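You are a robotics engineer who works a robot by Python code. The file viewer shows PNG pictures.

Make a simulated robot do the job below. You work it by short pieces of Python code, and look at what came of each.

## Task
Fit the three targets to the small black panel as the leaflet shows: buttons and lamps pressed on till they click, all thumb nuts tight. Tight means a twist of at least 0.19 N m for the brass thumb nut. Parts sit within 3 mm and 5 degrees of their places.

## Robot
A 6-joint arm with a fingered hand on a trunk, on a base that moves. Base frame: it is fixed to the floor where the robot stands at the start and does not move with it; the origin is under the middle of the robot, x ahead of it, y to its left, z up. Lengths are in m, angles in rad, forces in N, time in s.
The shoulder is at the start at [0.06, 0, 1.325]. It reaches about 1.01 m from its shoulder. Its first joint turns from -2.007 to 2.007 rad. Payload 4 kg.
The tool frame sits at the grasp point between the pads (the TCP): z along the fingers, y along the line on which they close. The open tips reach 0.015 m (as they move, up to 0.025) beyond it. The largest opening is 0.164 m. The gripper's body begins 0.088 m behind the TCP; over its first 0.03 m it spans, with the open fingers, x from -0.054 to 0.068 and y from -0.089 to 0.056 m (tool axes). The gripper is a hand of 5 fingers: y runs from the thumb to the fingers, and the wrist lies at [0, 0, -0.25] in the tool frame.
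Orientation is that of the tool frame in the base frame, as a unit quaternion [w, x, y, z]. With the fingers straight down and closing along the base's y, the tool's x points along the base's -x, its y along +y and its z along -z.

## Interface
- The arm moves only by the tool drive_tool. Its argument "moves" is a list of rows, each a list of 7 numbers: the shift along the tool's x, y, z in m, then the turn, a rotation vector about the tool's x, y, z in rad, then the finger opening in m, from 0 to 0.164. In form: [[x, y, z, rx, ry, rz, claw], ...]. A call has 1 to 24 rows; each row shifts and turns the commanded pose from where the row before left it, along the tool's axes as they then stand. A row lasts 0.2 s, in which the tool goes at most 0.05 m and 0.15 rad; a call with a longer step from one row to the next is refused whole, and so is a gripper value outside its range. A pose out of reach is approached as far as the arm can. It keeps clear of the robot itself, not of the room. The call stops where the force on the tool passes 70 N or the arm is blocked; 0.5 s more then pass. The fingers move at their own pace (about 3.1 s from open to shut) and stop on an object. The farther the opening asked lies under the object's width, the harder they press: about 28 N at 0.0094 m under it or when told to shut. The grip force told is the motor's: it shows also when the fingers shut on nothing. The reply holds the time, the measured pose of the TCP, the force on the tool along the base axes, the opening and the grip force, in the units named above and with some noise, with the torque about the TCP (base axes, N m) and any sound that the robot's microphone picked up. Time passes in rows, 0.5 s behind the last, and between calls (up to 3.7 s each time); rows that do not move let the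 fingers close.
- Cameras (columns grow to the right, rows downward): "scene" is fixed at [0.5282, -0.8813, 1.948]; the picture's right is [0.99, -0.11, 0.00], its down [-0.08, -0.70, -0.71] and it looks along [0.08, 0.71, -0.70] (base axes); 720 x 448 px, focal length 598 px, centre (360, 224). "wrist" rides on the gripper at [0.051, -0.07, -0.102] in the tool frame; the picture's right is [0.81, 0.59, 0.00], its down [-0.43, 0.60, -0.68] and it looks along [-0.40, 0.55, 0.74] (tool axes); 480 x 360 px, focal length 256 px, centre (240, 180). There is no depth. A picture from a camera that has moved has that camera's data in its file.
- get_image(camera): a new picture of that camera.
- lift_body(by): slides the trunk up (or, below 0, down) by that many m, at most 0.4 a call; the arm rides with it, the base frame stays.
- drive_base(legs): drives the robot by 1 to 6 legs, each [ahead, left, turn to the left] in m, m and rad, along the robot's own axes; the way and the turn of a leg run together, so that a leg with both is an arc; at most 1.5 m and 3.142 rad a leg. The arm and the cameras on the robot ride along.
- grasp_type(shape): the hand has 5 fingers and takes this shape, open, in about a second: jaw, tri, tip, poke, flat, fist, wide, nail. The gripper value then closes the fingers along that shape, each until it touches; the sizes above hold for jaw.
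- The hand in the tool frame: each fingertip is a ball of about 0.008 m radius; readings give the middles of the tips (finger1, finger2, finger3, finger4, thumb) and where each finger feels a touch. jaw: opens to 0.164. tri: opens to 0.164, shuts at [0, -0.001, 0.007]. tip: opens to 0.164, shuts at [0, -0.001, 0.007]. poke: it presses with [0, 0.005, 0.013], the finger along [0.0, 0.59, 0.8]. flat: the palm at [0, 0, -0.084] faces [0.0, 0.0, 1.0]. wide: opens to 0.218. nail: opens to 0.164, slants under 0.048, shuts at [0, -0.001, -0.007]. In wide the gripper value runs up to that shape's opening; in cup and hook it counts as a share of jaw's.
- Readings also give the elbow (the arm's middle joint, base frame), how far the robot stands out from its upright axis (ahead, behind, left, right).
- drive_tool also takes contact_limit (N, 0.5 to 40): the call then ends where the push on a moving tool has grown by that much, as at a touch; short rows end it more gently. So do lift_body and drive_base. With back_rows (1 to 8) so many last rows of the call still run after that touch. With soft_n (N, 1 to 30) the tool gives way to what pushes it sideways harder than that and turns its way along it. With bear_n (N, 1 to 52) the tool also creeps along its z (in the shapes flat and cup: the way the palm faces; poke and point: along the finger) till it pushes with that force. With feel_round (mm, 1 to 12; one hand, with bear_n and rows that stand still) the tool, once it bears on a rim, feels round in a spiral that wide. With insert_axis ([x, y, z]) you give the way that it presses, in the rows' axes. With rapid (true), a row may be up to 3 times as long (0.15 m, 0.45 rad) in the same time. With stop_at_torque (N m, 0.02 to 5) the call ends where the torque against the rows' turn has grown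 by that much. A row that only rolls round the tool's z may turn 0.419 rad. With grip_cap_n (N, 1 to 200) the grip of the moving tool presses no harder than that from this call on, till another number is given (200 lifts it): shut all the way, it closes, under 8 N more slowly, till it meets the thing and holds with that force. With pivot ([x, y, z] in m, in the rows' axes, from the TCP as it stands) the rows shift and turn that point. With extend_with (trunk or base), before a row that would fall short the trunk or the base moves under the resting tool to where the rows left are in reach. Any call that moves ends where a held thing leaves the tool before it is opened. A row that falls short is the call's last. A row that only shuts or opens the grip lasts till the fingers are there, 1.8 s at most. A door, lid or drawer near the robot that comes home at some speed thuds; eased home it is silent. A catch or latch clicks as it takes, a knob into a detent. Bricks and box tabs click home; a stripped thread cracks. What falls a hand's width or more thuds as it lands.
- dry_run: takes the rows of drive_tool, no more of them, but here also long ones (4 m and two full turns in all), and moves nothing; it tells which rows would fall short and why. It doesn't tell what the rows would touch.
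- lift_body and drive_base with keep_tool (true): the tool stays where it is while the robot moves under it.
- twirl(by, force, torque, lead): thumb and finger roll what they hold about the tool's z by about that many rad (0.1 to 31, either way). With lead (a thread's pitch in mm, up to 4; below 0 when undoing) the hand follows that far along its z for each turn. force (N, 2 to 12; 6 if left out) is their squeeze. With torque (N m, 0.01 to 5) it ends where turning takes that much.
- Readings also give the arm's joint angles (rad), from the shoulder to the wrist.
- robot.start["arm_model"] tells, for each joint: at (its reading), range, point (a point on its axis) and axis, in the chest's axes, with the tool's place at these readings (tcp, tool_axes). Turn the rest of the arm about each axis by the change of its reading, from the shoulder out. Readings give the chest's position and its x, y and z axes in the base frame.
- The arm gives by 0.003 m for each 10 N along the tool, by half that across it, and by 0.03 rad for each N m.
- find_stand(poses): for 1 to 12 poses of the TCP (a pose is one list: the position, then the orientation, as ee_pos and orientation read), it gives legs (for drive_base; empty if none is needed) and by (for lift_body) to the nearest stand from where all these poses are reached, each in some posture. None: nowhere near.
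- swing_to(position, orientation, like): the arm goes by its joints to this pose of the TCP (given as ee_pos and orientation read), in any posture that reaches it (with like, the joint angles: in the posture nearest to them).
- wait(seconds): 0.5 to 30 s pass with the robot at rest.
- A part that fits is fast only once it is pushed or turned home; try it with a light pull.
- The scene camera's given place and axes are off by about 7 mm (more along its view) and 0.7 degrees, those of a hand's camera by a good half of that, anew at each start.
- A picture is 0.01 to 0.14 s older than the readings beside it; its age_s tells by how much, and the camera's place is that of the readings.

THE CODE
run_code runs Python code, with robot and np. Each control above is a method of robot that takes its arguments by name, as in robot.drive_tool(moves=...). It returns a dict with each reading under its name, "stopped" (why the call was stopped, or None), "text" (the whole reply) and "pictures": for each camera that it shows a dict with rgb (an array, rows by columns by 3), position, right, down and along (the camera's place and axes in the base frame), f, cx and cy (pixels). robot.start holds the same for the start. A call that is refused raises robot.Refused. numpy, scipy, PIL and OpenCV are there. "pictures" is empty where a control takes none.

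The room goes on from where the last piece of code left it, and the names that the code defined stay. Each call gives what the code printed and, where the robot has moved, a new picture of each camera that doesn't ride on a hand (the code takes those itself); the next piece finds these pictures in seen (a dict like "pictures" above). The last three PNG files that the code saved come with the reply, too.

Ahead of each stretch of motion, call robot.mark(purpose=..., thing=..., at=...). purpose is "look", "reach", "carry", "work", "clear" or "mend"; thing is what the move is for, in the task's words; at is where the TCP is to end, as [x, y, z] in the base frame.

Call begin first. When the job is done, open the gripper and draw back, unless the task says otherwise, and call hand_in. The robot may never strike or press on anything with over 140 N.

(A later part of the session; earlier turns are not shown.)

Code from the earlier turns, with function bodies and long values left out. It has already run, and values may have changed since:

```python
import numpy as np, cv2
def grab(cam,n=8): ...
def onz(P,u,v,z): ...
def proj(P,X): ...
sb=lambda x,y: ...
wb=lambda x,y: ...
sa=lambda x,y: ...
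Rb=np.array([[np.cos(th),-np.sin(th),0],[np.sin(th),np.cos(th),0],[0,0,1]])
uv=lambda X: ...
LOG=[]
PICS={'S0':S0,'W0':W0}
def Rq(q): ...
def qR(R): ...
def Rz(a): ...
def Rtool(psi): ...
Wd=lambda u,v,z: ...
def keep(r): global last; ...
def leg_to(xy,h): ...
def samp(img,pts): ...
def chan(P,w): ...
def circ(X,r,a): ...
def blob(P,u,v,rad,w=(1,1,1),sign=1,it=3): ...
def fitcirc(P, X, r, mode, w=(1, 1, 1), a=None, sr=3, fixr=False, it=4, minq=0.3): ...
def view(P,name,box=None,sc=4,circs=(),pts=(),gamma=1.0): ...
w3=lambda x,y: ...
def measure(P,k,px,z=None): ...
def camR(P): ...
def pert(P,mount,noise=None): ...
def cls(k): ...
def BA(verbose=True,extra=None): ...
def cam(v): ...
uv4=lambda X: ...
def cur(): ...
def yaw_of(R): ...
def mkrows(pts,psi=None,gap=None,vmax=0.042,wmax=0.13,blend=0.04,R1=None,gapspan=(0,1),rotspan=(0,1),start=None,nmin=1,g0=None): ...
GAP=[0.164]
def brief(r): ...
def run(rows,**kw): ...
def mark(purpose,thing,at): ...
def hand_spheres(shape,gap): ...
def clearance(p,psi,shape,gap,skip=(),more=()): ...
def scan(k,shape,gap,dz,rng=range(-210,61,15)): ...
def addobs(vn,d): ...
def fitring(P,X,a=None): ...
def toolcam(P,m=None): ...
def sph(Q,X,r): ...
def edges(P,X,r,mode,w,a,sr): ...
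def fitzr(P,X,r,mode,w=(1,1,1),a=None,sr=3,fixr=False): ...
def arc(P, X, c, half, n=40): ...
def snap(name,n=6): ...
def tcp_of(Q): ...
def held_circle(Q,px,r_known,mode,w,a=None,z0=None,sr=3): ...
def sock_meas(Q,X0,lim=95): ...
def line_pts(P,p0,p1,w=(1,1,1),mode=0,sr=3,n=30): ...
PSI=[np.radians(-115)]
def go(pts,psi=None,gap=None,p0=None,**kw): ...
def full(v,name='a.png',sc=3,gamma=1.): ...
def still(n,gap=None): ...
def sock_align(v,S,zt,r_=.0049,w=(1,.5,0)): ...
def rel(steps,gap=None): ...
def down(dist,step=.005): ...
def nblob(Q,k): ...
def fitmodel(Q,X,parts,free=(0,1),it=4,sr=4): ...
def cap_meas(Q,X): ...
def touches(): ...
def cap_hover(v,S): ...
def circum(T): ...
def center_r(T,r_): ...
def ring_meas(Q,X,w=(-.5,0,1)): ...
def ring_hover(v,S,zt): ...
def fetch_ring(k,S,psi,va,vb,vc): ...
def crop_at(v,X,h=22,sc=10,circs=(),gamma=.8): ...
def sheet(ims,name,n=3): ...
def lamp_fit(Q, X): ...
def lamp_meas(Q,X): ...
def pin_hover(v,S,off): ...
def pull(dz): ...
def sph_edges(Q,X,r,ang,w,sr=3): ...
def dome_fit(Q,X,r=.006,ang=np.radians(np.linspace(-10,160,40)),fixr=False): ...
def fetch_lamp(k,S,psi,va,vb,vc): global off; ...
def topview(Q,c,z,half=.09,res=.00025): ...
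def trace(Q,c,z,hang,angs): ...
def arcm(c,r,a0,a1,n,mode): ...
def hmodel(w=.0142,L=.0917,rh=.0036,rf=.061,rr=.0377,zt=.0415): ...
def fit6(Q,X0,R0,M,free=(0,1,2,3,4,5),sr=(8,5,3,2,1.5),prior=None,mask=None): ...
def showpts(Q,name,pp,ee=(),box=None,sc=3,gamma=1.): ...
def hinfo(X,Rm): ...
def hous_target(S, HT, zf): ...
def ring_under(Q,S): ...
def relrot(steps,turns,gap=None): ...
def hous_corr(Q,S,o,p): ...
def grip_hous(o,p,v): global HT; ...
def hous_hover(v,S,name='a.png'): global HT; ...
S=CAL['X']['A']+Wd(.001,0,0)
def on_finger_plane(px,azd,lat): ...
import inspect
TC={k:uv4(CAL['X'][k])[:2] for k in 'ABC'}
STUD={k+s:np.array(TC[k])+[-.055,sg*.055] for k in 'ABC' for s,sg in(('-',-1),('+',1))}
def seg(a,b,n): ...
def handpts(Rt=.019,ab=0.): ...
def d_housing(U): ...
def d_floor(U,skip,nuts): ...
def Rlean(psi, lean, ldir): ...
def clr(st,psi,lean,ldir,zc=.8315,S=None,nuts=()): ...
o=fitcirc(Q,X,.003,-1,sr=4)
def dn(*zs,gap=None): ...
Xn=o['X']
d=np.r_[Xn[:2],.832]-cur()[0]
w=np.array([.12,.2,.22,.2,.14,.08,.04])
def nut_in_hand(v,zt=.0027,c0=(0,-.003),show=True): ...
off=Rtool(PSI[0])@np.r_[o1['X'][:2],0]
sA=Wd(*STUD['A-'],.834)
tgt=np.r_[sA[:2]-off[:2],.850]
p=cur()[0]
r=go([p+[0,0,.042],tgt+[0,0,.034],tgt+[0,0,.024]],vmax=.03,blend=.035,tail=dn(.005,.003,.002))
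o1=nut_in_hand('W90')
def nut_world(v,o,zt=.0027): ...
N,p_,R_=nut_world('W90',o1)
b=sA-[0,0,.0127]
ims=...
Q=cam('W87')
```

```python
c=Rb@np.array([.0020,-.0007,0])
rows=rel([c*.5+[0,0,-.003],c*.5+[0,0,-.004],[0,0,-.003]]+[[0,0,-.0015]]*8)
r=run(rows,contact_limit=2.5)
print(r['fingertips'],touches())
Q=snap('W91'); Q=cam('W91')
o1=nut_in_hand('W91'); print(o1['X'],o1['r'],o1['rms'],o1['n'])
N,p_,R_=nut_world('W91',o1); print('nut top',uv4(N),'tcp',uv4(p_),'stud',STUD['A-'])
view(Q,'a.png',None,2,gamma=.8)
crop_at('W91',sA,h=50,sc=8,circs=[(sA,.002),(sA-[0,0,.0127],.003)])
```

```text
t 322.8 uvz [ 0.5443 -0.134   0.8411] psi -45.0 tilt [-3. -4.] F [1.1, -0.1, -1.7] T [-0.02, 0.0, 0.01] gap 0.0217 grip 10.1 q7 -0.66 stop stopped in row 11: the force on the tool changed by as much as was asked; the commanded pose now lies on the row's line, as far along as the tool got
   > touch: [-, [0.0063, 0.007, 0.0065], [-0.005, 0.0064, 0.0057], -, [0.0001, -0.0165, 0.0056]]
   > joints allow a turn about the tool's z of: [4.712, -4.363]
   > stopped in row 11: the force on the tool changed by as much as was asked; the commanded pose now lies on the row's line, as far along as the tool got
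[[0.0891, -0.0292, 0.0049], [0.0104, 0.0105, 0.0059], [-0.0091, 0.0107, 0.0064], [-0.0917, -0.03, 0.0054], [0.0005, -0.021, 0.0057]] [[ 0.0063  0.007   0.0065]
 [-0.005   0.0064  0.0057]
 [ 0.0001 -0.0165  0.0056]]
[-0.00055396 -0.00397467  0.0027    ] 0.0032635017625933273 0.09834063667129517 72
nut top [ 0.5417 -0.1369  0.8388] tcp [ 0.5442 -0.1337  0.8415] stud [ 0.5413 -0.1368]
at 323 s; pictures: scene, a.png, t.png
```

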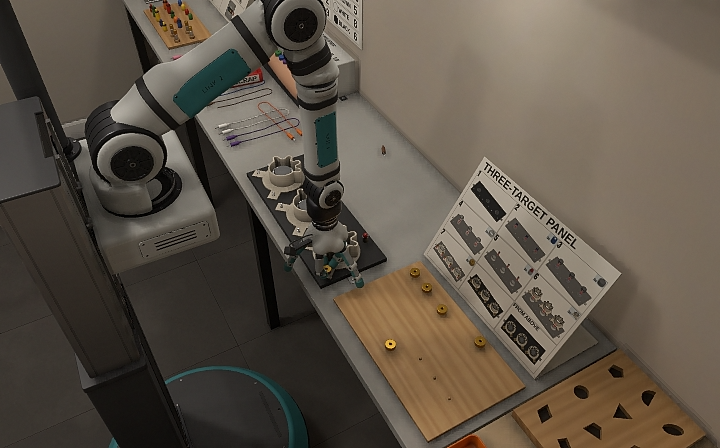

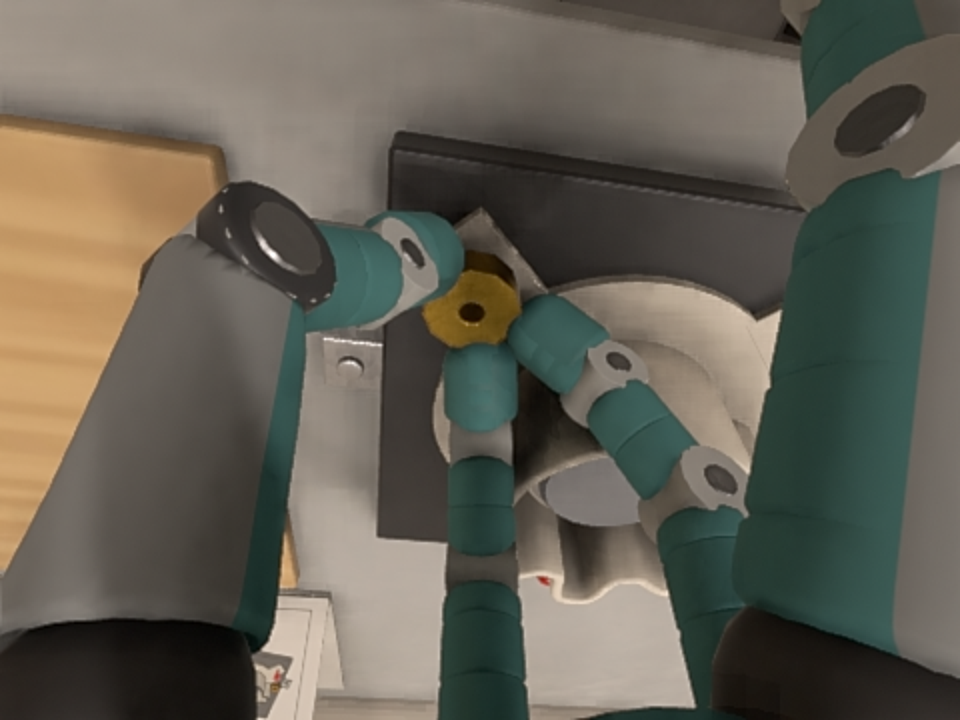

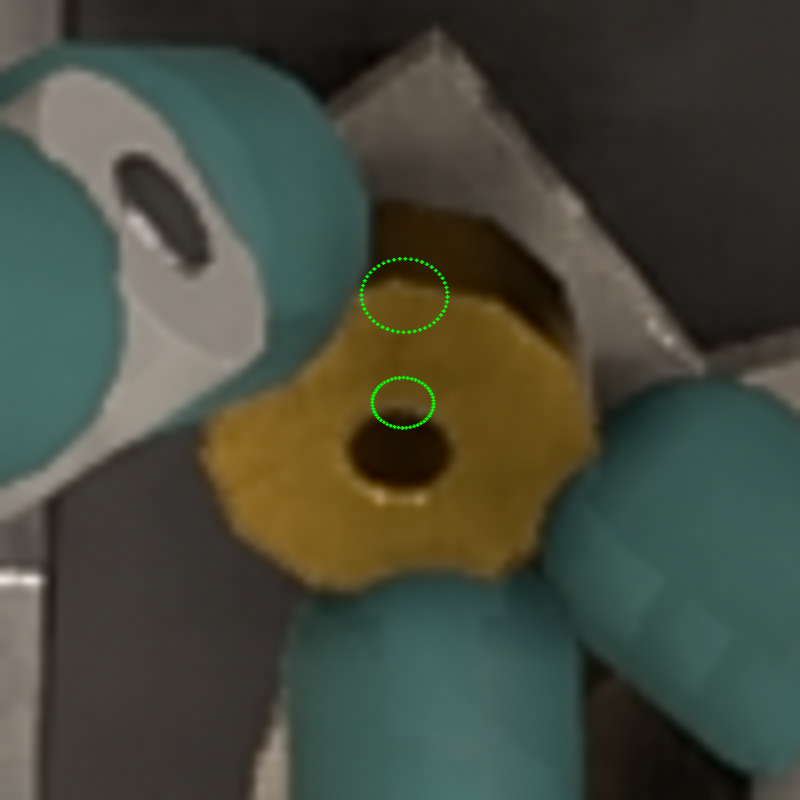

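```python
mark('work','thumb nut',cur()[0]-[0,0,.003])
r=run(rel([[0,0,-.001]]*4)+still(2),contact_limit=3.5)
print(r['fingertips'])
```

```text
t 324.1 uvz [ 0.5442 -0.1337  0.8406] psi -45.0 tilt [-3. -7.] F [2.0, -0.3, 0.1] T [0.0, -0.02, 0.03] gap 0.022 grip 10.3 q7 -0.637 stop stopped in row 4: the force on the tool changed by as much as was asked; the commanded pose now lies on the row's line, as far along as the tool got
   > touch: [-, [0.005, 0.0074, 0.0059], [-0.0049, 0.0067, 0.006], -, [-0.0001, -0.0162, 0.0059]]
   > joints allow a turn about the tool's z of: [4.538, -4.538]
   > stopped in row 4: the force on the tool changed by as much as was asked; the commanded pose now lies on the row's line, as far along as the tool got
[[0.0891, -0.0292, 0.0049], [0.0104, 0.0105, 0.0059], [-0.0091, 0.0107, 0.0064], [-0.0917, -0.03, 0.0054], [0.0005, -0.021, 0.0057]]
at 324 s; pictures: scene
```

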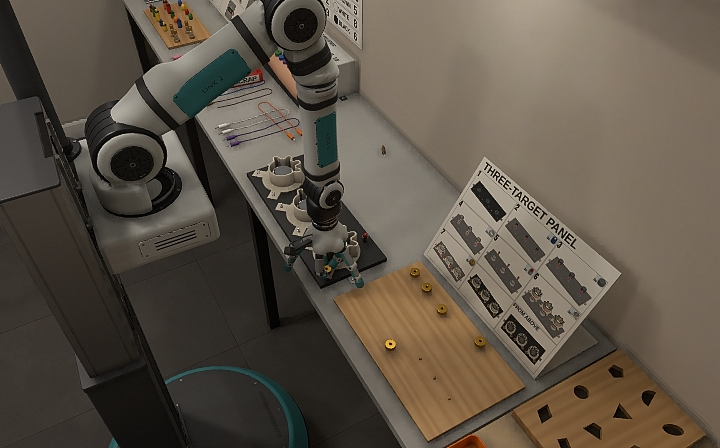

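```python
r=keep(robot.twirl(by=.4,force=6,torque=.25,lead=1.0)); print(r['text'])
Q=snap('W92'); Q=cam('W92')
view(Q,'a.png',None,2,gamma=.8)
crop_at('W92',sA,h=50,sc=8)
```

```text
clock: 334.4
ee_pos: [0.545, 0.0908, 0.8501]
orientation: [0.004, 0.481, 0.877, 0.005]
force: [-0.5, 1.7, 0.6]
mean force: [-0.81, 4.75, 7.48]
torque: [-0.01, -0.02, -0.01]
finger_gap: 0.007
grasp_force: 6.3
shape: tip
fingertips: [[0.1034, -0.0331, -0.0016], [0.0084, 0.0038, 0.0068], [-0.0112, 0.0156, 0.0071], [-0.1018, -0.033, -0.0022], [0.0, -0.0049, 0.0044]]
touch: [-, [0.0049, 0.0036, 0.0141], [-0.0126, 0.0133, 0.0155], -, -]
joint angles: [0.035, 0.93, 0.0, 2.218, -0.099, -0.023, -0.131]
elbow: [0.5103, 0.0736, 1.5066]
trunk travel left (down, up): [-0.853, 0.137]
robot x, y, heading: [0.1614, -0.0522, 0.37]
stands out: [0.468, 0.335, 0.308, 0.313]
chest position: [0.1641, -0.046, 1.325]
chest axes: [[0.9309, 0.3652, -0.0016], [-0.3652, 0.9309, -0.001], [0.0011, 0.0015, 1.0]]
fingers rolled: 0.14
strokes: 1
stopped: the grip shut on nothing
at 337 s; pictures: scene, a.png, t.png
```

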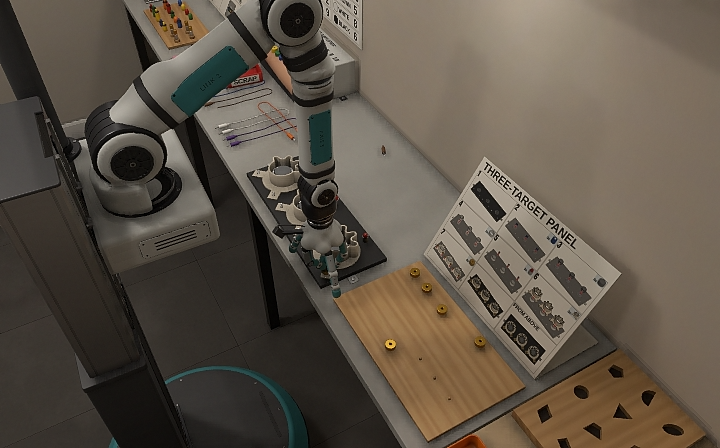

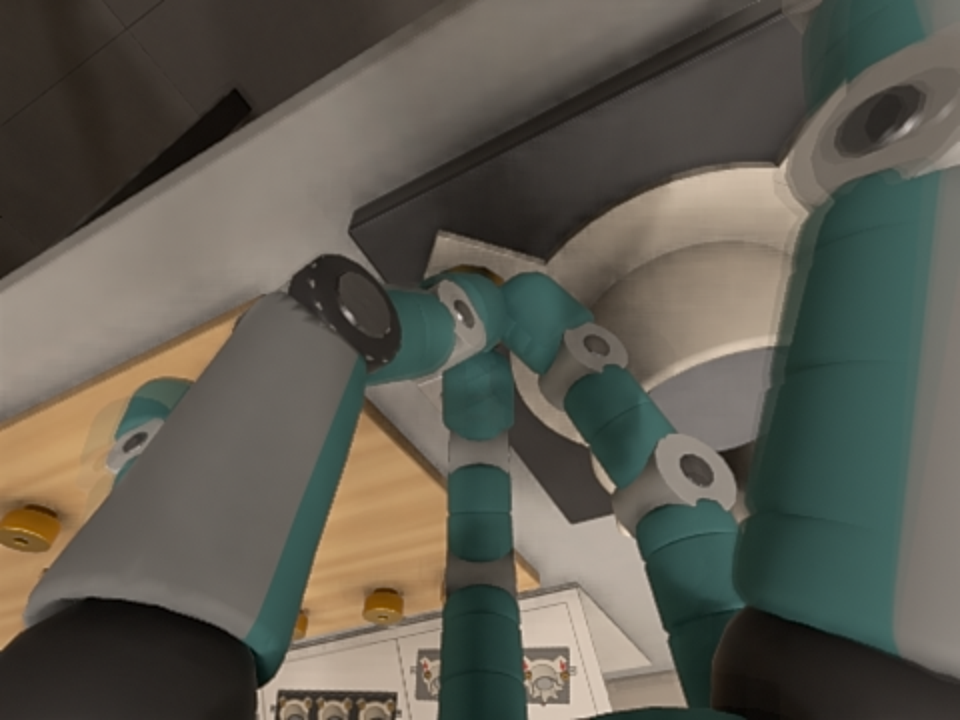

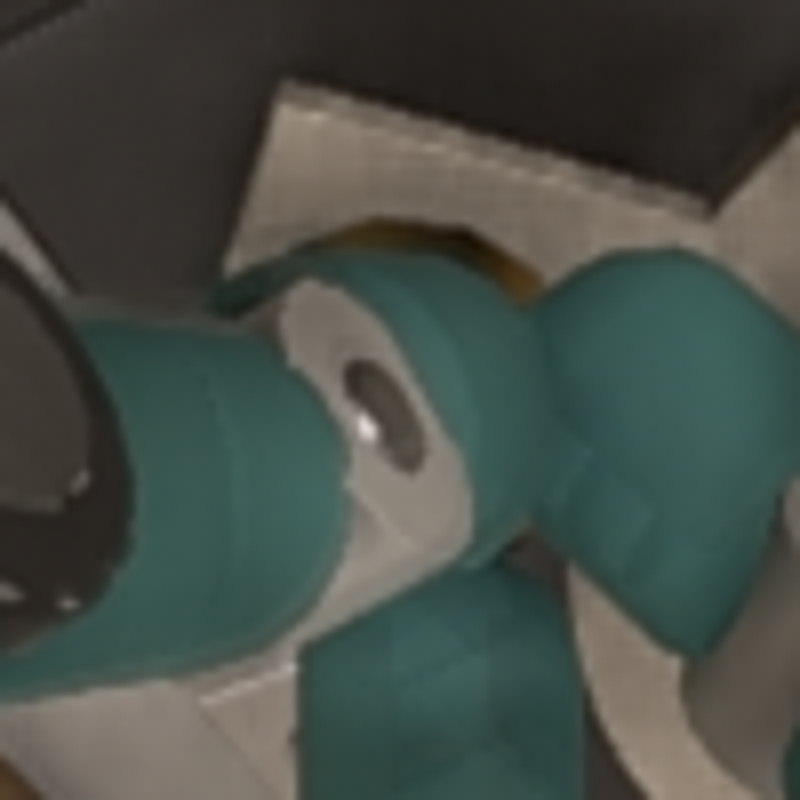

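```python
r=keep(robot.get_image(camera='wrist')); print(r['text']); brief(r)
Q=snap('W92'); Q=cam('W92')
cA=Wd(*TC['A'],.8635)
view(Q,'a.png',None,2,gamma=.8,circs=[(cA,.039),(cA-[0,0,.042],.061),(sA+[0,0,.004],.0125)])
S=grab('scene',6); PICS['S4']=S; view(cam('S4'),'b.png',(270,200,390,310),8,gamma=.8)
```

```text
taken
Traceback (most recent call last):
  File "code103", line 1, in <module>
    r=keep(robot.get_image(camera='wrist')); print(r['text']); brief(r)
                                                               ~~~~~^^^
  File "code9", line 37, in brief
    p,R=cur(); sk=('clock','ee_pos','orientation','force','torque','finger_gap','grasp_force','shape','fingertips','elbow','trunk travel','robot x','stands out','chest','joint angles')
        ~~~^^
  File "code9", line 2, in cur
    def cur(): return np.array(last['ee_pos'],float),Rq(last['orientation'])
                               ~~~~^^^^^^^^^^
KeyError: 'ee_pos'
at 339 s; pictures: none, as the robot has not moved
```

```python
LOG.pop()
r=keep(robot.wait(seconds=.5)); brief(r); print(r['fingertips'],r['joint angles'])
Q=snap('W92'); Q=cam('W92')
cA=Wd(*TC['A'],.8635)
view(Q,'a.png',None,2,gamma=.8,circs=[(cA,.039),(cA-[0,0,.042],.061),(sA+[0,0,.004],.0125)])
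S=grab('scene',6); PICS['S4']=S; view(cam('S4'),'b.png',(270,200,390,310),8,gamma=.8)
```

```text
t 341.9 uvz [ 0.5377 -0.1296  0.8483] psi -80.5 tilt [12.  5.] F [1.3, 1.9, -0.4] T [-0.01, -0.02, 0.02] gap 0.0069 grip 10.8 q7 -0.134 stop None
   > mean force: [1.33, 2.52, -0.32]
   > touch: [-, [0.0063, 0.003, 0.0119], [-0.0115, 0.0134, 0.0151], -, -]
[[0.0893, -0.0297, 0.0048], [0.0102, 0.0028, 0.0069], [-0.0122, 0.0154, 0.0067], [-0.0892, -0.029, 0.005], [0.0006, -0.0033, 0.0033]] [0.035, 0.93, 0.0, 2.218, -0.096, -0.023, -0.134]
at 348 s; pictures: scene, a.png, b.png
```

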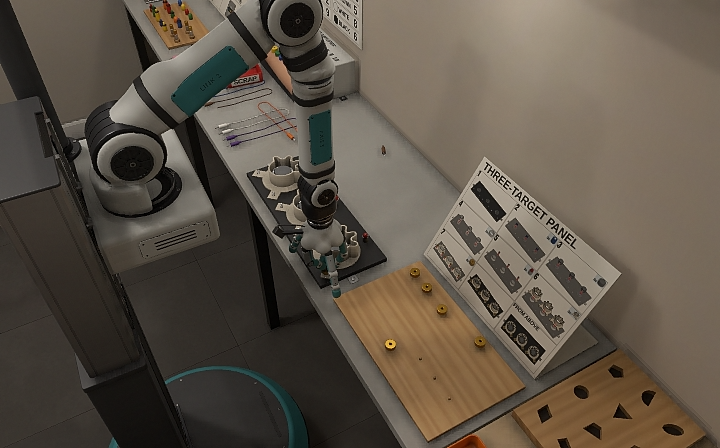

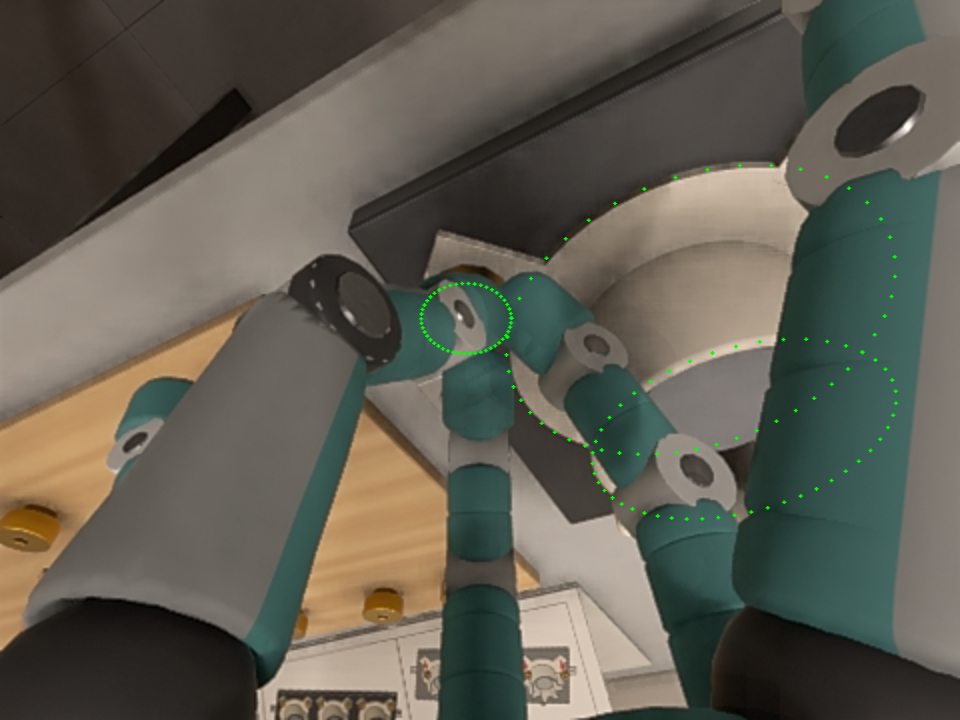

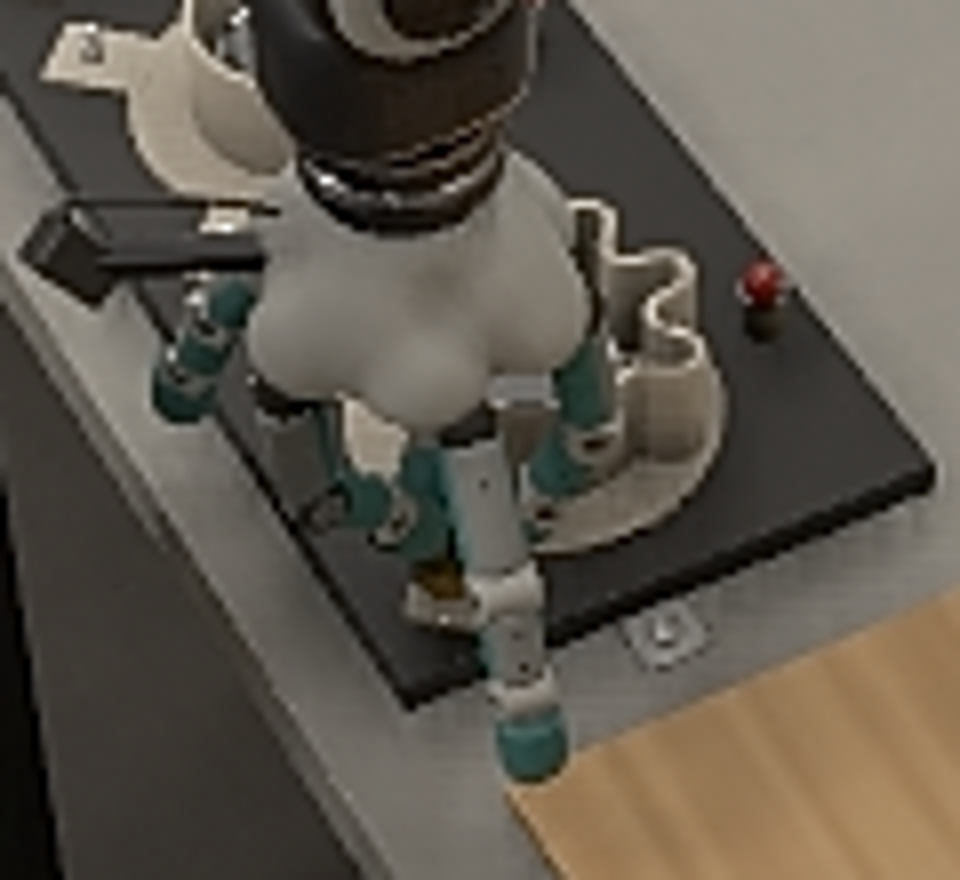

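```python
PSI[0]=yaw_of(cur()[1]); GAP[0]=.007
sA=Wd(.5415,-.1369,.834)
tgt=np.r_[sA[:2],.886]
mark('mend','thumb nut',tgt)
p,R=cur()
rows=mkrows([p+[0,0,.02],tgt],psi=PSI[0],gap=.02,g0=.02,start=(p,R),vmax=.015)
r=run(rows)
r=keep(robot.grasp_type(shape='jaw')); GAP[0]=.164; brief(r); print(r['fingertips'],r['joint angles'])
Q=snap('W93'); Q=cam('W93')
view(Q,'a.png',None,2,gamma=.8,circs=[(cA,.039),(cA-[0,0,.042],.061)])
crop_at('W93',sA,h=32,sc=12,circs=[(sA+[0,0,.004],.0125),(sA+[0,0,.004],.0033),(sA-[0,0,.0127],.003,(255,0,0))])
```

```text
t 349.3 uvz [ 0.5402 -0.1362  0.8882] psi -80.6 tilt [1. 2.] F [0.0, -0.3, 0.2] T [0.01, 0.01, 0.0] gap 0.0193 grip 0.0 q7 -0.269 stop None
   > joints allow a turn about the tool's z of: [3.491, -2.793]
t 350.2 uvz [ 0.5402 -0.1362  0.8881] psi -80.6 tilt [1. 2.] F [0.1, -0.1, -0.6] T [0.02, 0.05, 0.01] gap 0.1564 grip 0.1 q7 -0.265 stop None
[[0.0858, -0.0277, 0.006], [0.051, 0.0709, 0.0073], [-0.0524, 0.0712, 0.0072], [-0.0858, -0.0279, 0.0061], [-0.0002, -0.0886, 0.0069]] [0.052, 0.813, 0.0, 2.262, 0.019, 0.065, -0.265]
at 350 s; pictures: scene, a.png, t.png
```

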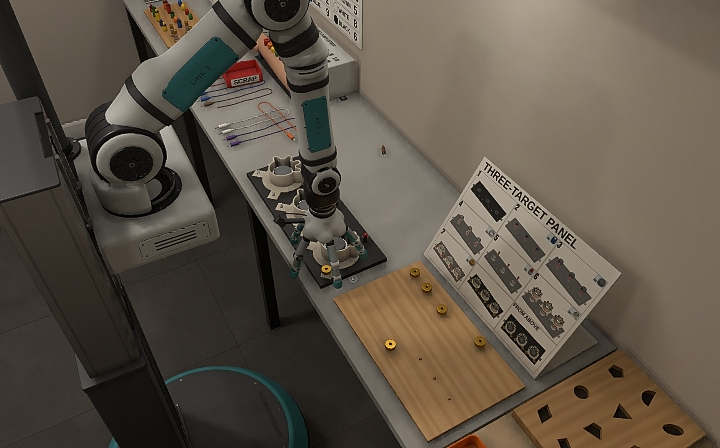

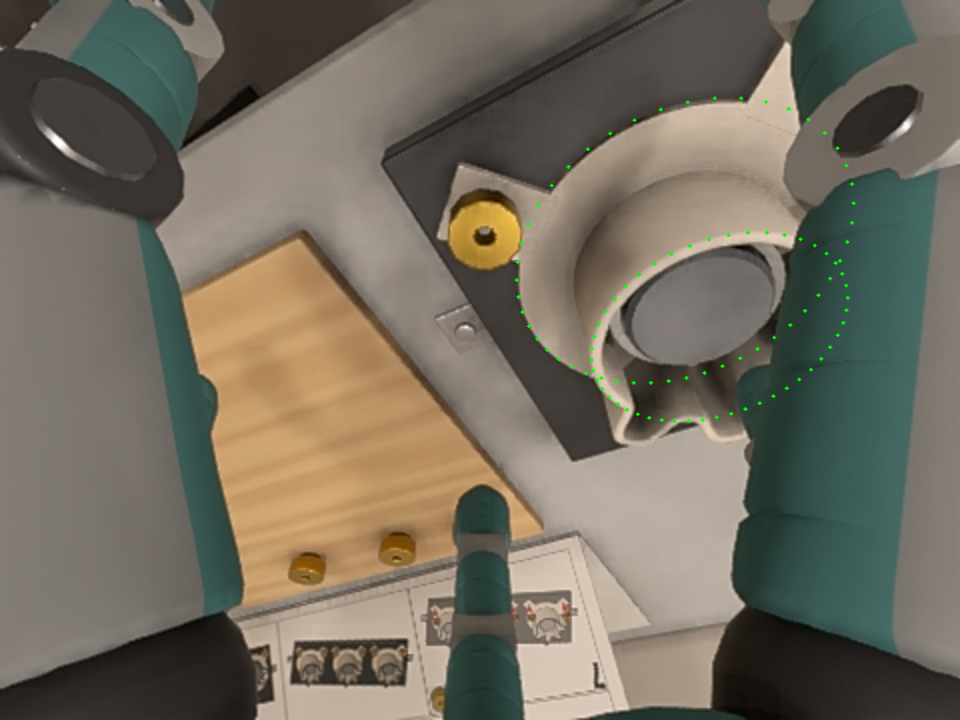

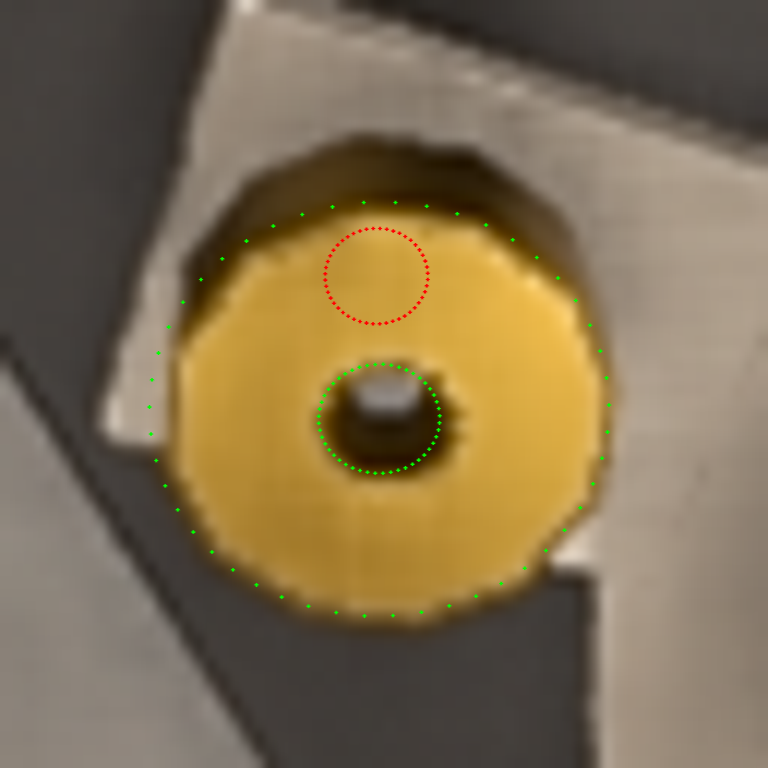

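```python
def roll(total,gap=None,wmax=.41,n=None):
    g=GAP[0] if gap is None else gap
    for N in range(n or 1,60):
        w=np.minimum(1,np.minimum((np.arange(N)+1)/2.,(N-np.arange(N))/2.)); w=w/w.sum()*total
        if np.abs(w).max()<=wmax: break
    PSI[0]-=total
    return [[0.,0.,0.,0.,0.,float(x),float(g)] for x in w]
o=fitcirc(Q,sA+[0,0,.004],.0033,-1,sr=2.5,a=np.linspace(0,2*np.pi,72,endpoint=False)); print(uv4(o['X']),o['r'])
o2=fitcirc(Q,sA+[0,0,.004],.012,1,w=(1,.5,-1.5),sr=2.5); print(uv4(o2['X']),o2['r'])
p=cur()[0]; psi0=PSI[0]
rows=roll(-2.5,gap=.002,n=12)
d=np.r_[sA[:2],.857]-p; print(d@Rb)
rows+=rel([d*x for x in [.08,.16,.2,.2,.16,.1,.07,.03]],gap=.002)
print(robot.dry_run(moves=rows)['text'])
PS=PSI[0]; test=[[0,0,0,0,0,-2.5,.002],[*rel([d])[0][:6],.002]]+roll(5.55,gap=.002); PSI[0]=PS
print(robot.dry_run(moves=test)['text'])
```

```text
[ 0.5419 -0.1365  0.838 ] 0.003702403094347294
[ 0.5422 -0.1367  0.838 ] 0.012094469052167605
[ 0.00127708 -0.00071248 -0.0311    ]
every row is in reach
fingertips at the last pose, as now bent (base frame): [[0.574, -0.004, 0.85], [0.477, 0.038, 0.849], [0.485, 0.141, 0.849], [0.587, 0.168, 0.849], [0.643, 0.077, 0.849]]
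every row is in reach
fingertips at the last pose, as now bent (base frame): [[0.628, 0.033, 0.85], [0.528, -0.001, 0.849], [0.464, 0.081, 0.849], [0.523, 0.169, 0.849], [0.624, 0.139, 0.849]]
at 350 s; pictures: scene
```

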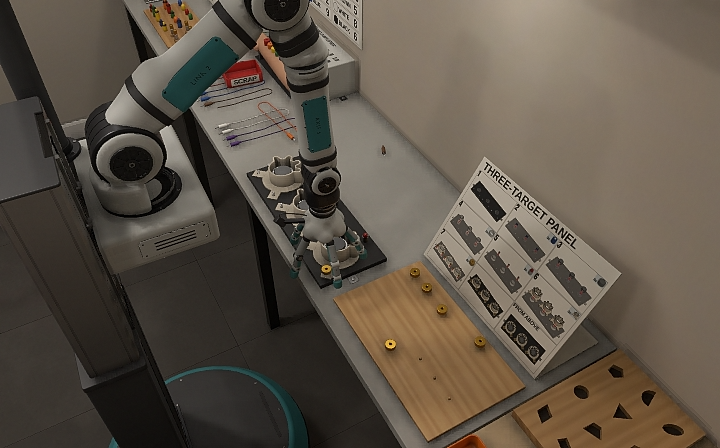

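```python
sA=Wd(.5418,-.1367,.834)
mark('reach','thumb nut',np.r_[sA[:2],.851])
r=run(rows,grip_cap_n=10); print(r['fingertips'],r['joint angles'])
Q=snap('W94'); Q=cam('W94')
view(Q,'a.png',None,2,gamma=.8,circs=[(cA,.039),(sA+[0,0,.004],.0125)])
S=grab('scene',6); PICS['S5']=S; view(cam('S5'),'b.png',(270,200,390,310),8,gamma=.8)
```

```text
t 354.8 uvz [ 0.5428 -0.1386  0.8555] psi 62.5 tilt [1. 1.] F [0.4, 1.9, 0.7] T [0.07, -0.03, 0.03] gap 0.0481 grip 0.0 q7 -2.845 stop None
   > touch: [-, -, -, [-0.041, -0.0143, 0.007], -]
   > joints allow a turn about the tool's z of: [6.283, -1.222]
[[0.0258, -0.0079, 0.0067], [0.017, 0.0224, 0.0075], [-0.0181, 0.0246, 0.007], [-0.0472, -0.0151, 0.0065], [0.0, -0.0305, 0.0077]] [0.059, 0.911, 0.0, 2.21, 0.096, 0.017, -2.845]
at 356 s; pictures: scene, a.png, b.png
```

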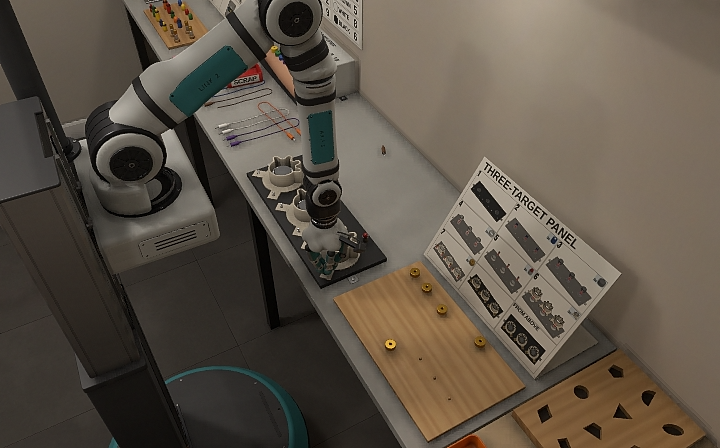

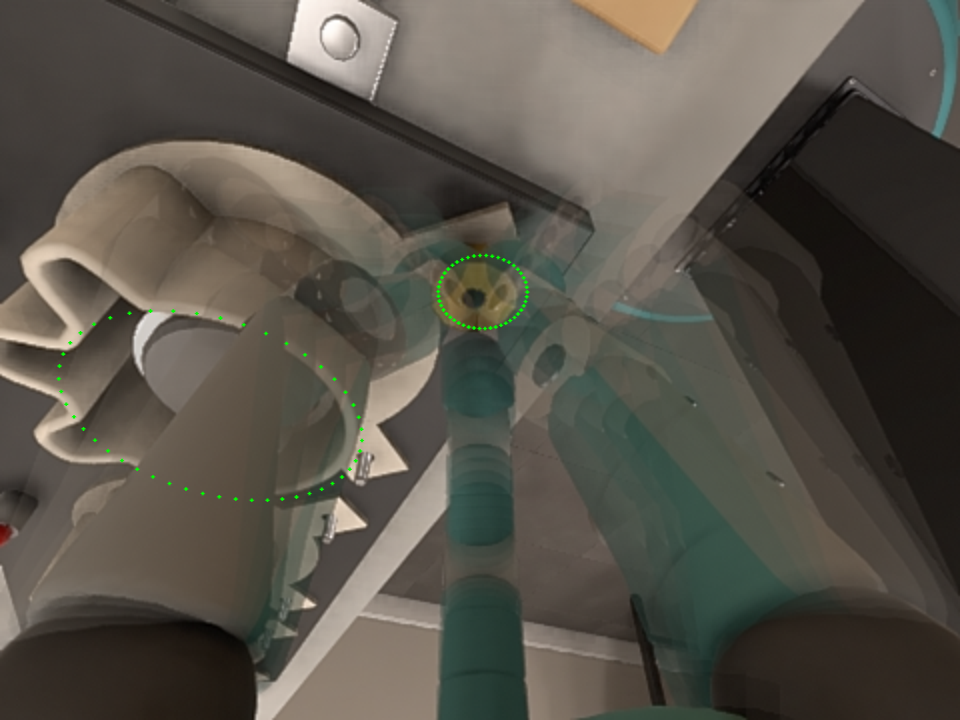

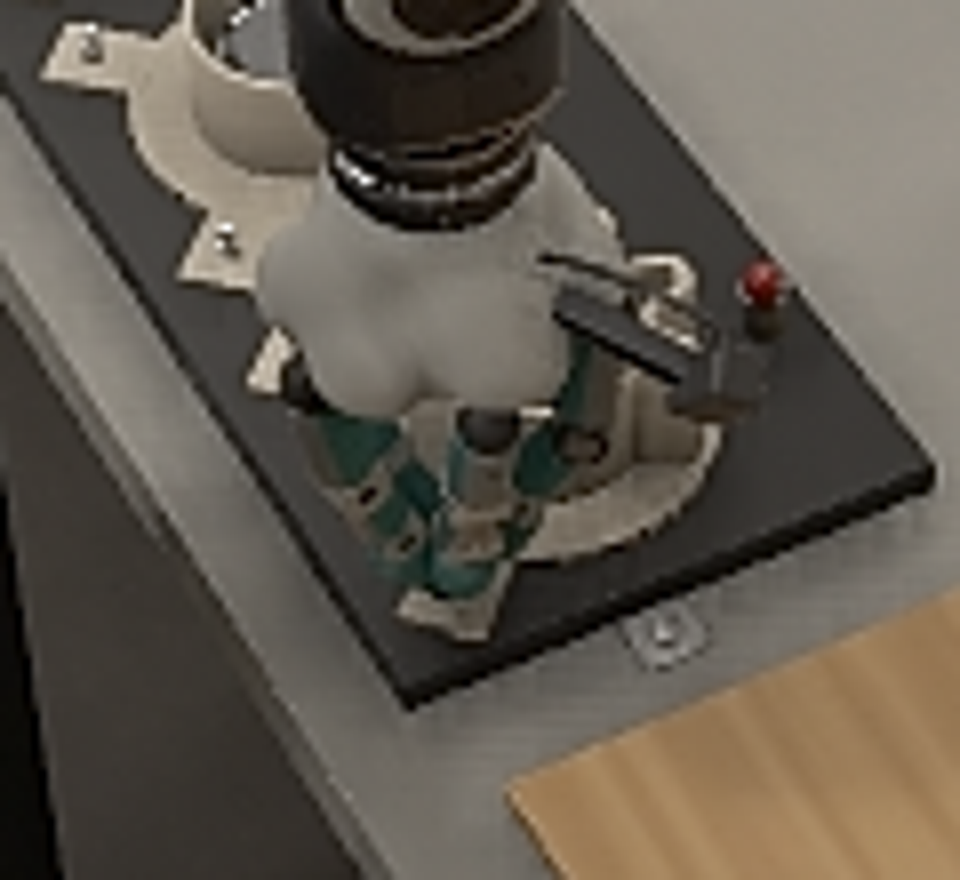

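```python
r=keep(robot.wait(seconds=.5)); brief(r); print(r['fingertips'],r['joint angles'])
Q=snap('W94'); Q=cam('W94')
view(Q,'a.png',None,2,gamma=.8,circs=[(cA,.039),(cA-[0,0,.042],.061),(sA+[0,0,.004],.0125)])
```

```text
t 356.9 uvz [ 0.5436 -0.1382  0.8561] psi 62.5 tilt [1. 1.] F [2.9, 5.8, 1.0] T [0.09, 0.0, -0.02] gap 0.0058 grip 9.7 q7 -2.827 stop None
   > mean force: [1.41, 3.26, 0.17]
   > touch: [-, -, -, [-0.0395, -0.0131, 0.0064], -]
[[0.0066, 0.0001, 0.0093], [0.0014, 0.0098, 0.0103], [-0.0059, 0.0022, 0.0056], [-0.0443, -0.0141, 0.0058], [-0.0001, -0.0068, 0.0065]] [0.058, 0.911, 0.0, 2.208, 0.08, 0.019, -2.827]
at 357 s; pictures: scene, a.png
```

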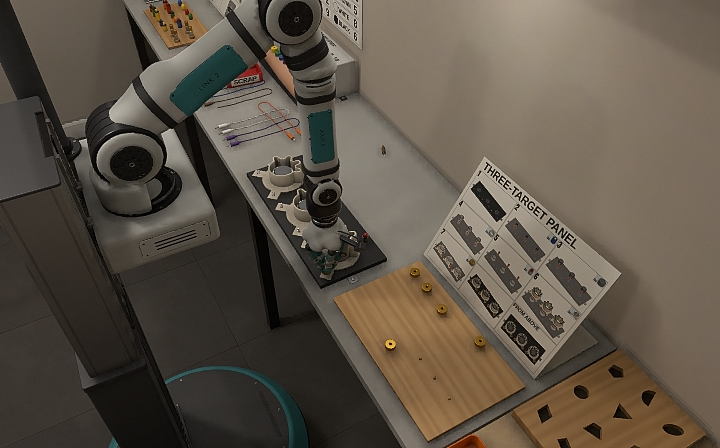

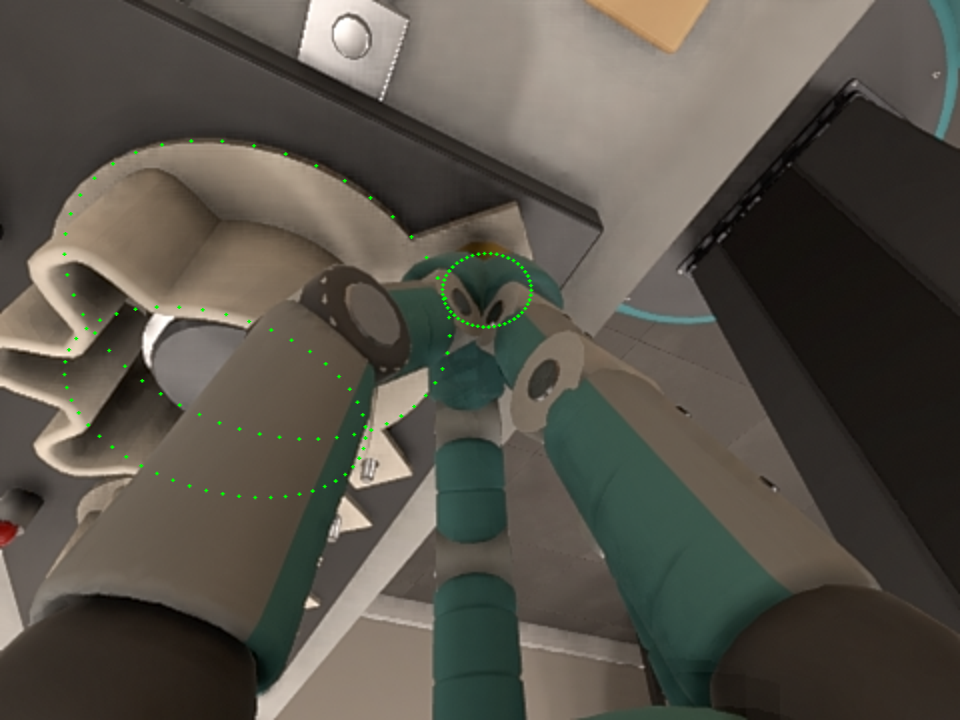

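```python
mark('mend','thumb nut',np.r_[sA[:2],.881])
d=np.r_[sA[:2],.881]-cur()[0]
r=run(still(1,.083)+rel([d*x for x in [.1,.22,.28,.25,.15]],gap=.083))
if len(touches())==0:
    r=run(still(1,.007)+still(2,.007),grip_cap_n=200)
print(r['fingertips'])
Q=snap('W95'); Q=cam('W95')
view(Q,'a.png',None,2,gamma=.8,circs=[(cA,.039),(cA-[0,0,.042],.061),(sA+[0,0,.004],.0125)])
```

```text
t 360.1 uvz [ 0.5413 -0.1378  0.8798] psi 62.6 tilt [ 1. -1.] F [0.2, 0.8, 0.3] T [0.01, -0.02, -0.02] gap 0.0832 grip 0.0 q7 -2.749 stop None
   > joints allow a turn about the tool's z of: [5.934, -0.349]
t 362.1 uvz [ 0.5413 -0.1378  0.8797] psi 62.6 tilt [6. 3.] F [0.5, 0.2, 0.1] T [0.01, 0.04, -0.02] gap 0.007 grip 0.0 q7 -2.749 stop None
   > mean force: [-0.15, 0.06, 0.02]
   > joints allow a turn about the tool's z of: [5.934, -0.349]
[[0.0121, -0.0041, 0.0073], [0.0062, 0.0099, 0.008], [-0.0072, 0.0102, 0.0072], [-0.0122, -0.0039, 0.0075], [-0.0002, -0.0125, 0.0073]]
at 362 s; pictures: scene, a.png
```

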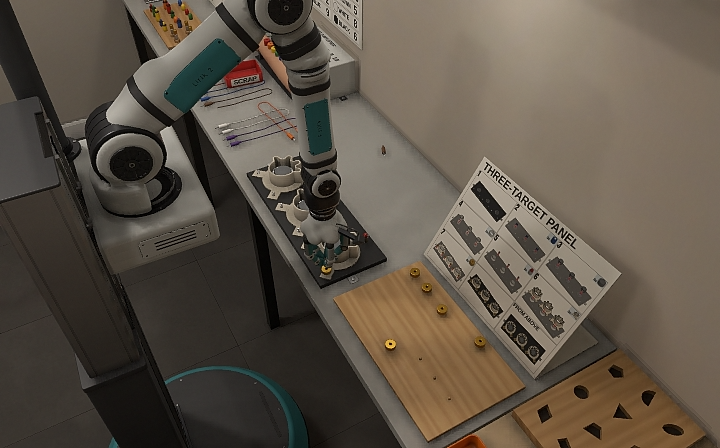

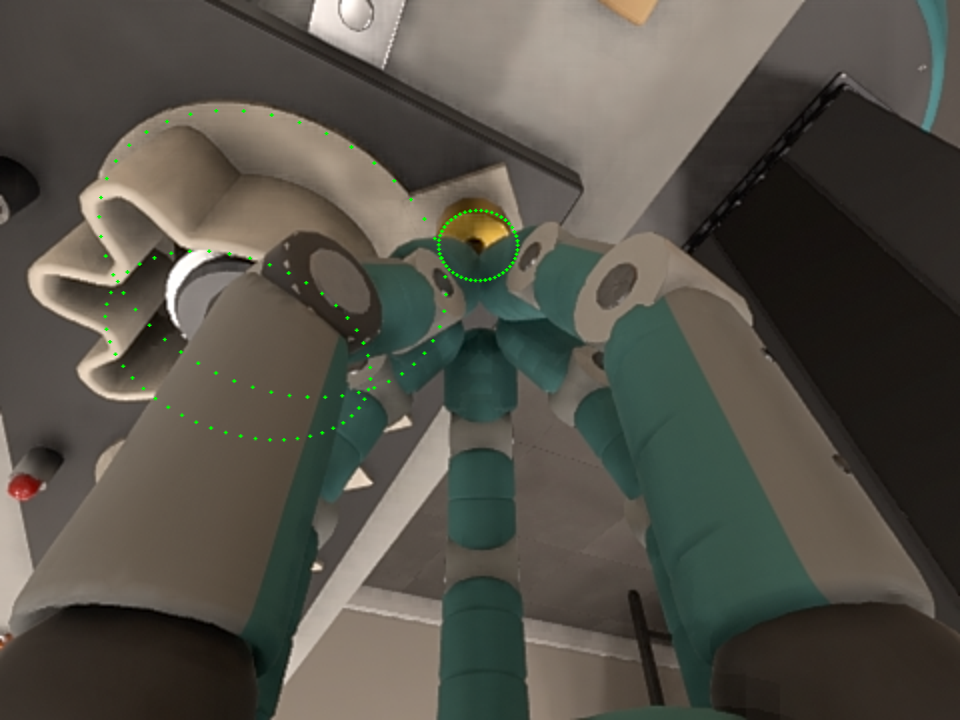

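```python
mark('reach','thumb nut',np.r_[sA[:2],.850])
c=Rb@np.array([0.0003,.0005,0])
r=run(rel([c+[0,0,-.005]]+[[0,0,-.005]]*3+[[0,0,-.003]]*2+[[0,0,-.0015]]*6),contact_limit=6)
print(r['fingertips'])
```

```text
t 364.8 uvz [ 0.5411 -0.136   0.8509] psi 62.6 tilt [6. 3.] F [-0.4, -0.3, 1.1] T [0.0, 0.01, 0.02] gap 0.0069 grip 0.0 q7 -2.733 stop stopped in row 11: the force on the tool changed by as much as was asked; the commanded pose now lies on the row's line, as far along as the tool got
   > joints allow a turn about the tool's z of: [6.283, -1.571]
   > stopped in row 11: the force on the tool changed by as much as was asked; the commanded pose now lies on the row's line, as far along as the tool got
[[0.0121, -0.0041, 0.0073], [0.0062, 0.0099, 0.008], [-0.0072, 0.0102, 0.0072], [-0.0122, -0.0039, 0.0075], [-0.0002, -0.0125, 0.0073]]
at 365 s; pictures: scene
```

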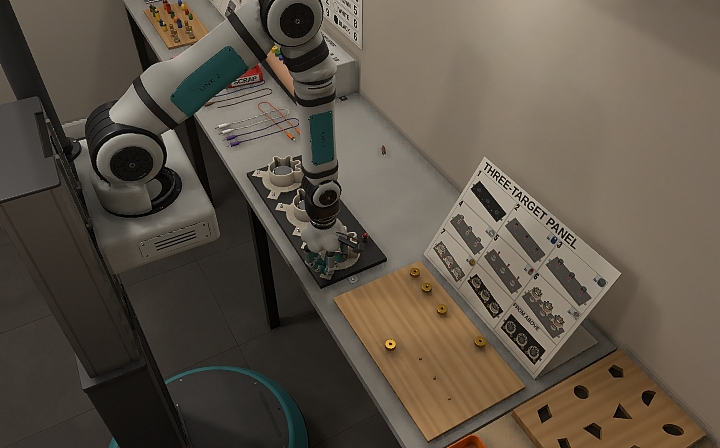

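```python
mark('work','thumb nut',np.r_[sA[:2],.848])
snap('W96')
ps=PSI[0]
rows=still(1)+roll(5.5,wmax=.35)
r=run(rows,bear_n=8,stop_at_torque=.2); print(r['fingertips'],r['joint angles'])
Q=snap('W97'); Q=cam('W97')
ims=[view(cam(v),'t.png',(160,80,320,240),4,gamma=.7) for v in('W96','W97')]; sheet(ims,'a.png',2)
```

```text
t 369.7 uvz [ 0.5414 -0.1371  0.8501] psi 107.8 tilt [6. 4.] F [3.3, 1.5, 10.3] T [0.12, 0.05, 0.02] gap 0.0068 grip 0.0 q7 0.361 stop None
   > touch: [[0.0108, -0.0017, 0.0137], -, -, [-0.0096, -0.0025, 0.0138], -]
   > joints allow a turn about the tool's z of: [2.967, -6.283]
[[0.0115, -0.0054, 0.0079], [0.0054, 0.0065, 0.0055], [-0.0081, 0.0093, 0.0069], [-0.011, -0.0044, 0.0067], [-0.0003, -0.0136, 0.0073]] [0.051, 0.929, 0.0, 2.206, 2.391, 0.002, 0.361]
at 370 s; pictures: scene, t.png, a.png
```

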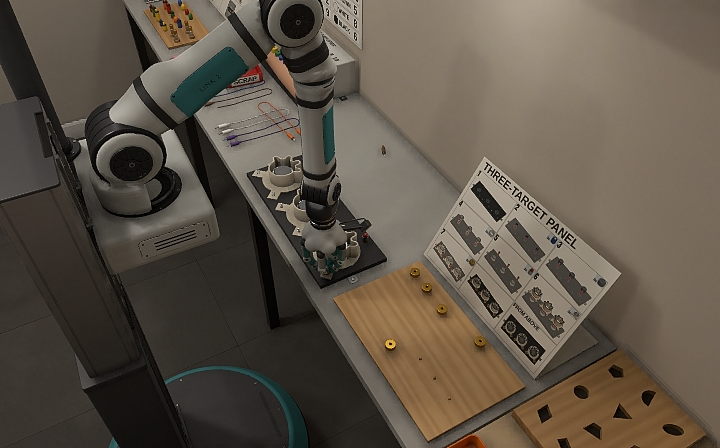

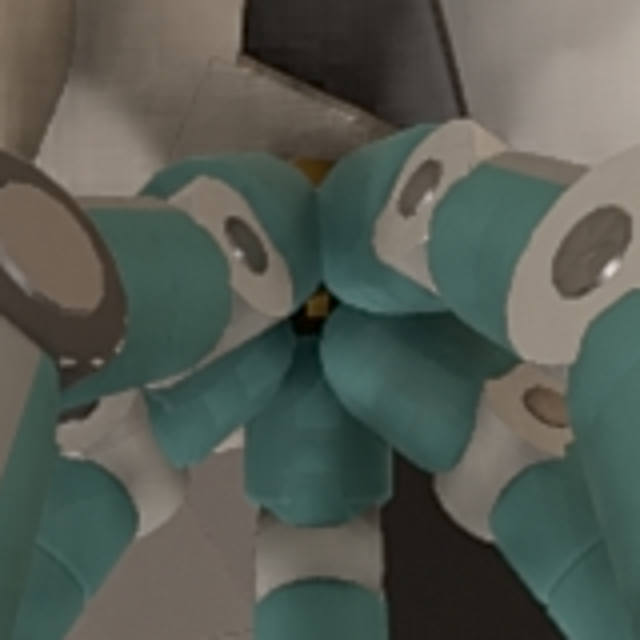

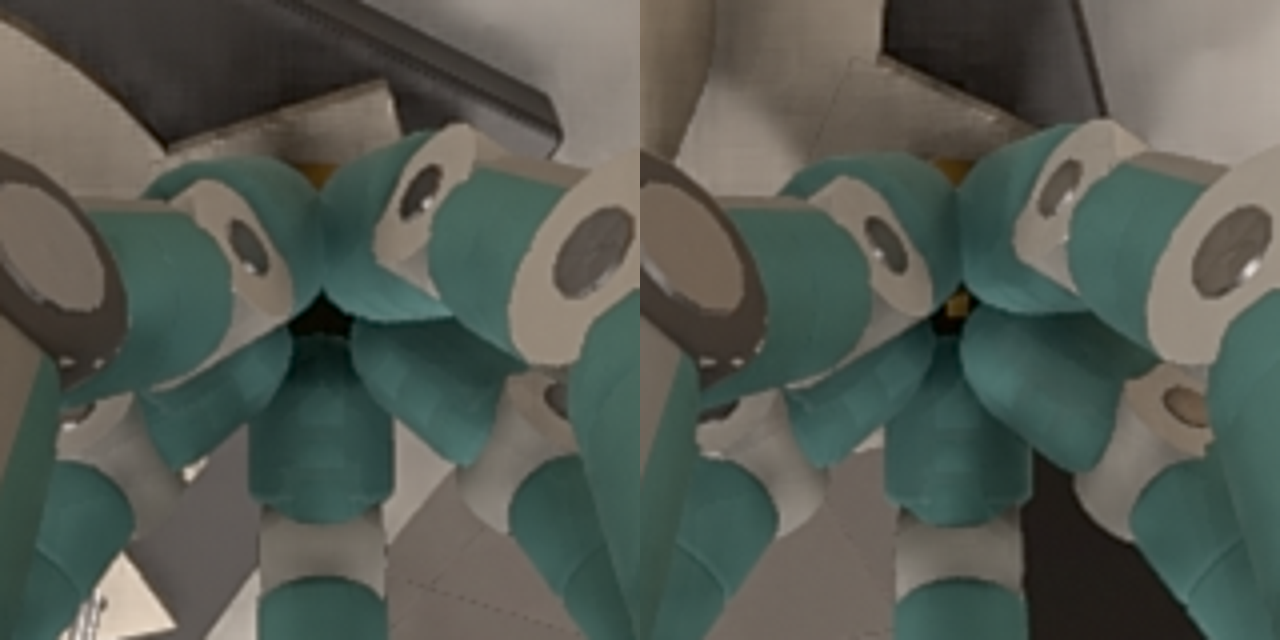

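```python
r=run(roll(2.6,wmax=.35)+still(2),bear_n=8,stop_at_torque=.2); print(r['fingertips'],r['joint angles'])
Q=snap('W98'); Q=cam('W98')
view(Q,'a.png',None,2,gamma=.8,circs=[(cA,.039),(cA-[0,0,.042],.061),(sA+[0,0,.004],.0125)])
S=grab('scene',6); PICS['S6']=S; view(cam('S6'),'b.png',(270,200,390,310),8,gamma=.8)
```

```text
t 372.6 uvz [ 0.5412 -0.1359  0.8498] psi -41.7 tilt [ 4. -1.] F [0.5, 3.6, 9.1] T [0.12, -0.05, -0.01] gap 0.0071 grip 0.1 q7 2.478 stop None
   > mean force: [-0.25, 3.7, 8.59]
   > touch: [-, -, [-0.0065, 0.0081, 0.0134], -, -]
   > joints allow a turn about the tool's z of: [0.349, -6.283]
[[0.0097, -0.003, 0.0052], [0.008, 0.0112, 0.0077], [-0.0046, 0.0102, 0.006], [-0.0106, -0.0032, 0.0062], [0.0002, -0.0129, 0.0083]] [0.049, 0.93, 0.0, 2.203, 2.88, -0.002, 2.478]
at 373 s; pictures: scene, a.png, b.png
```

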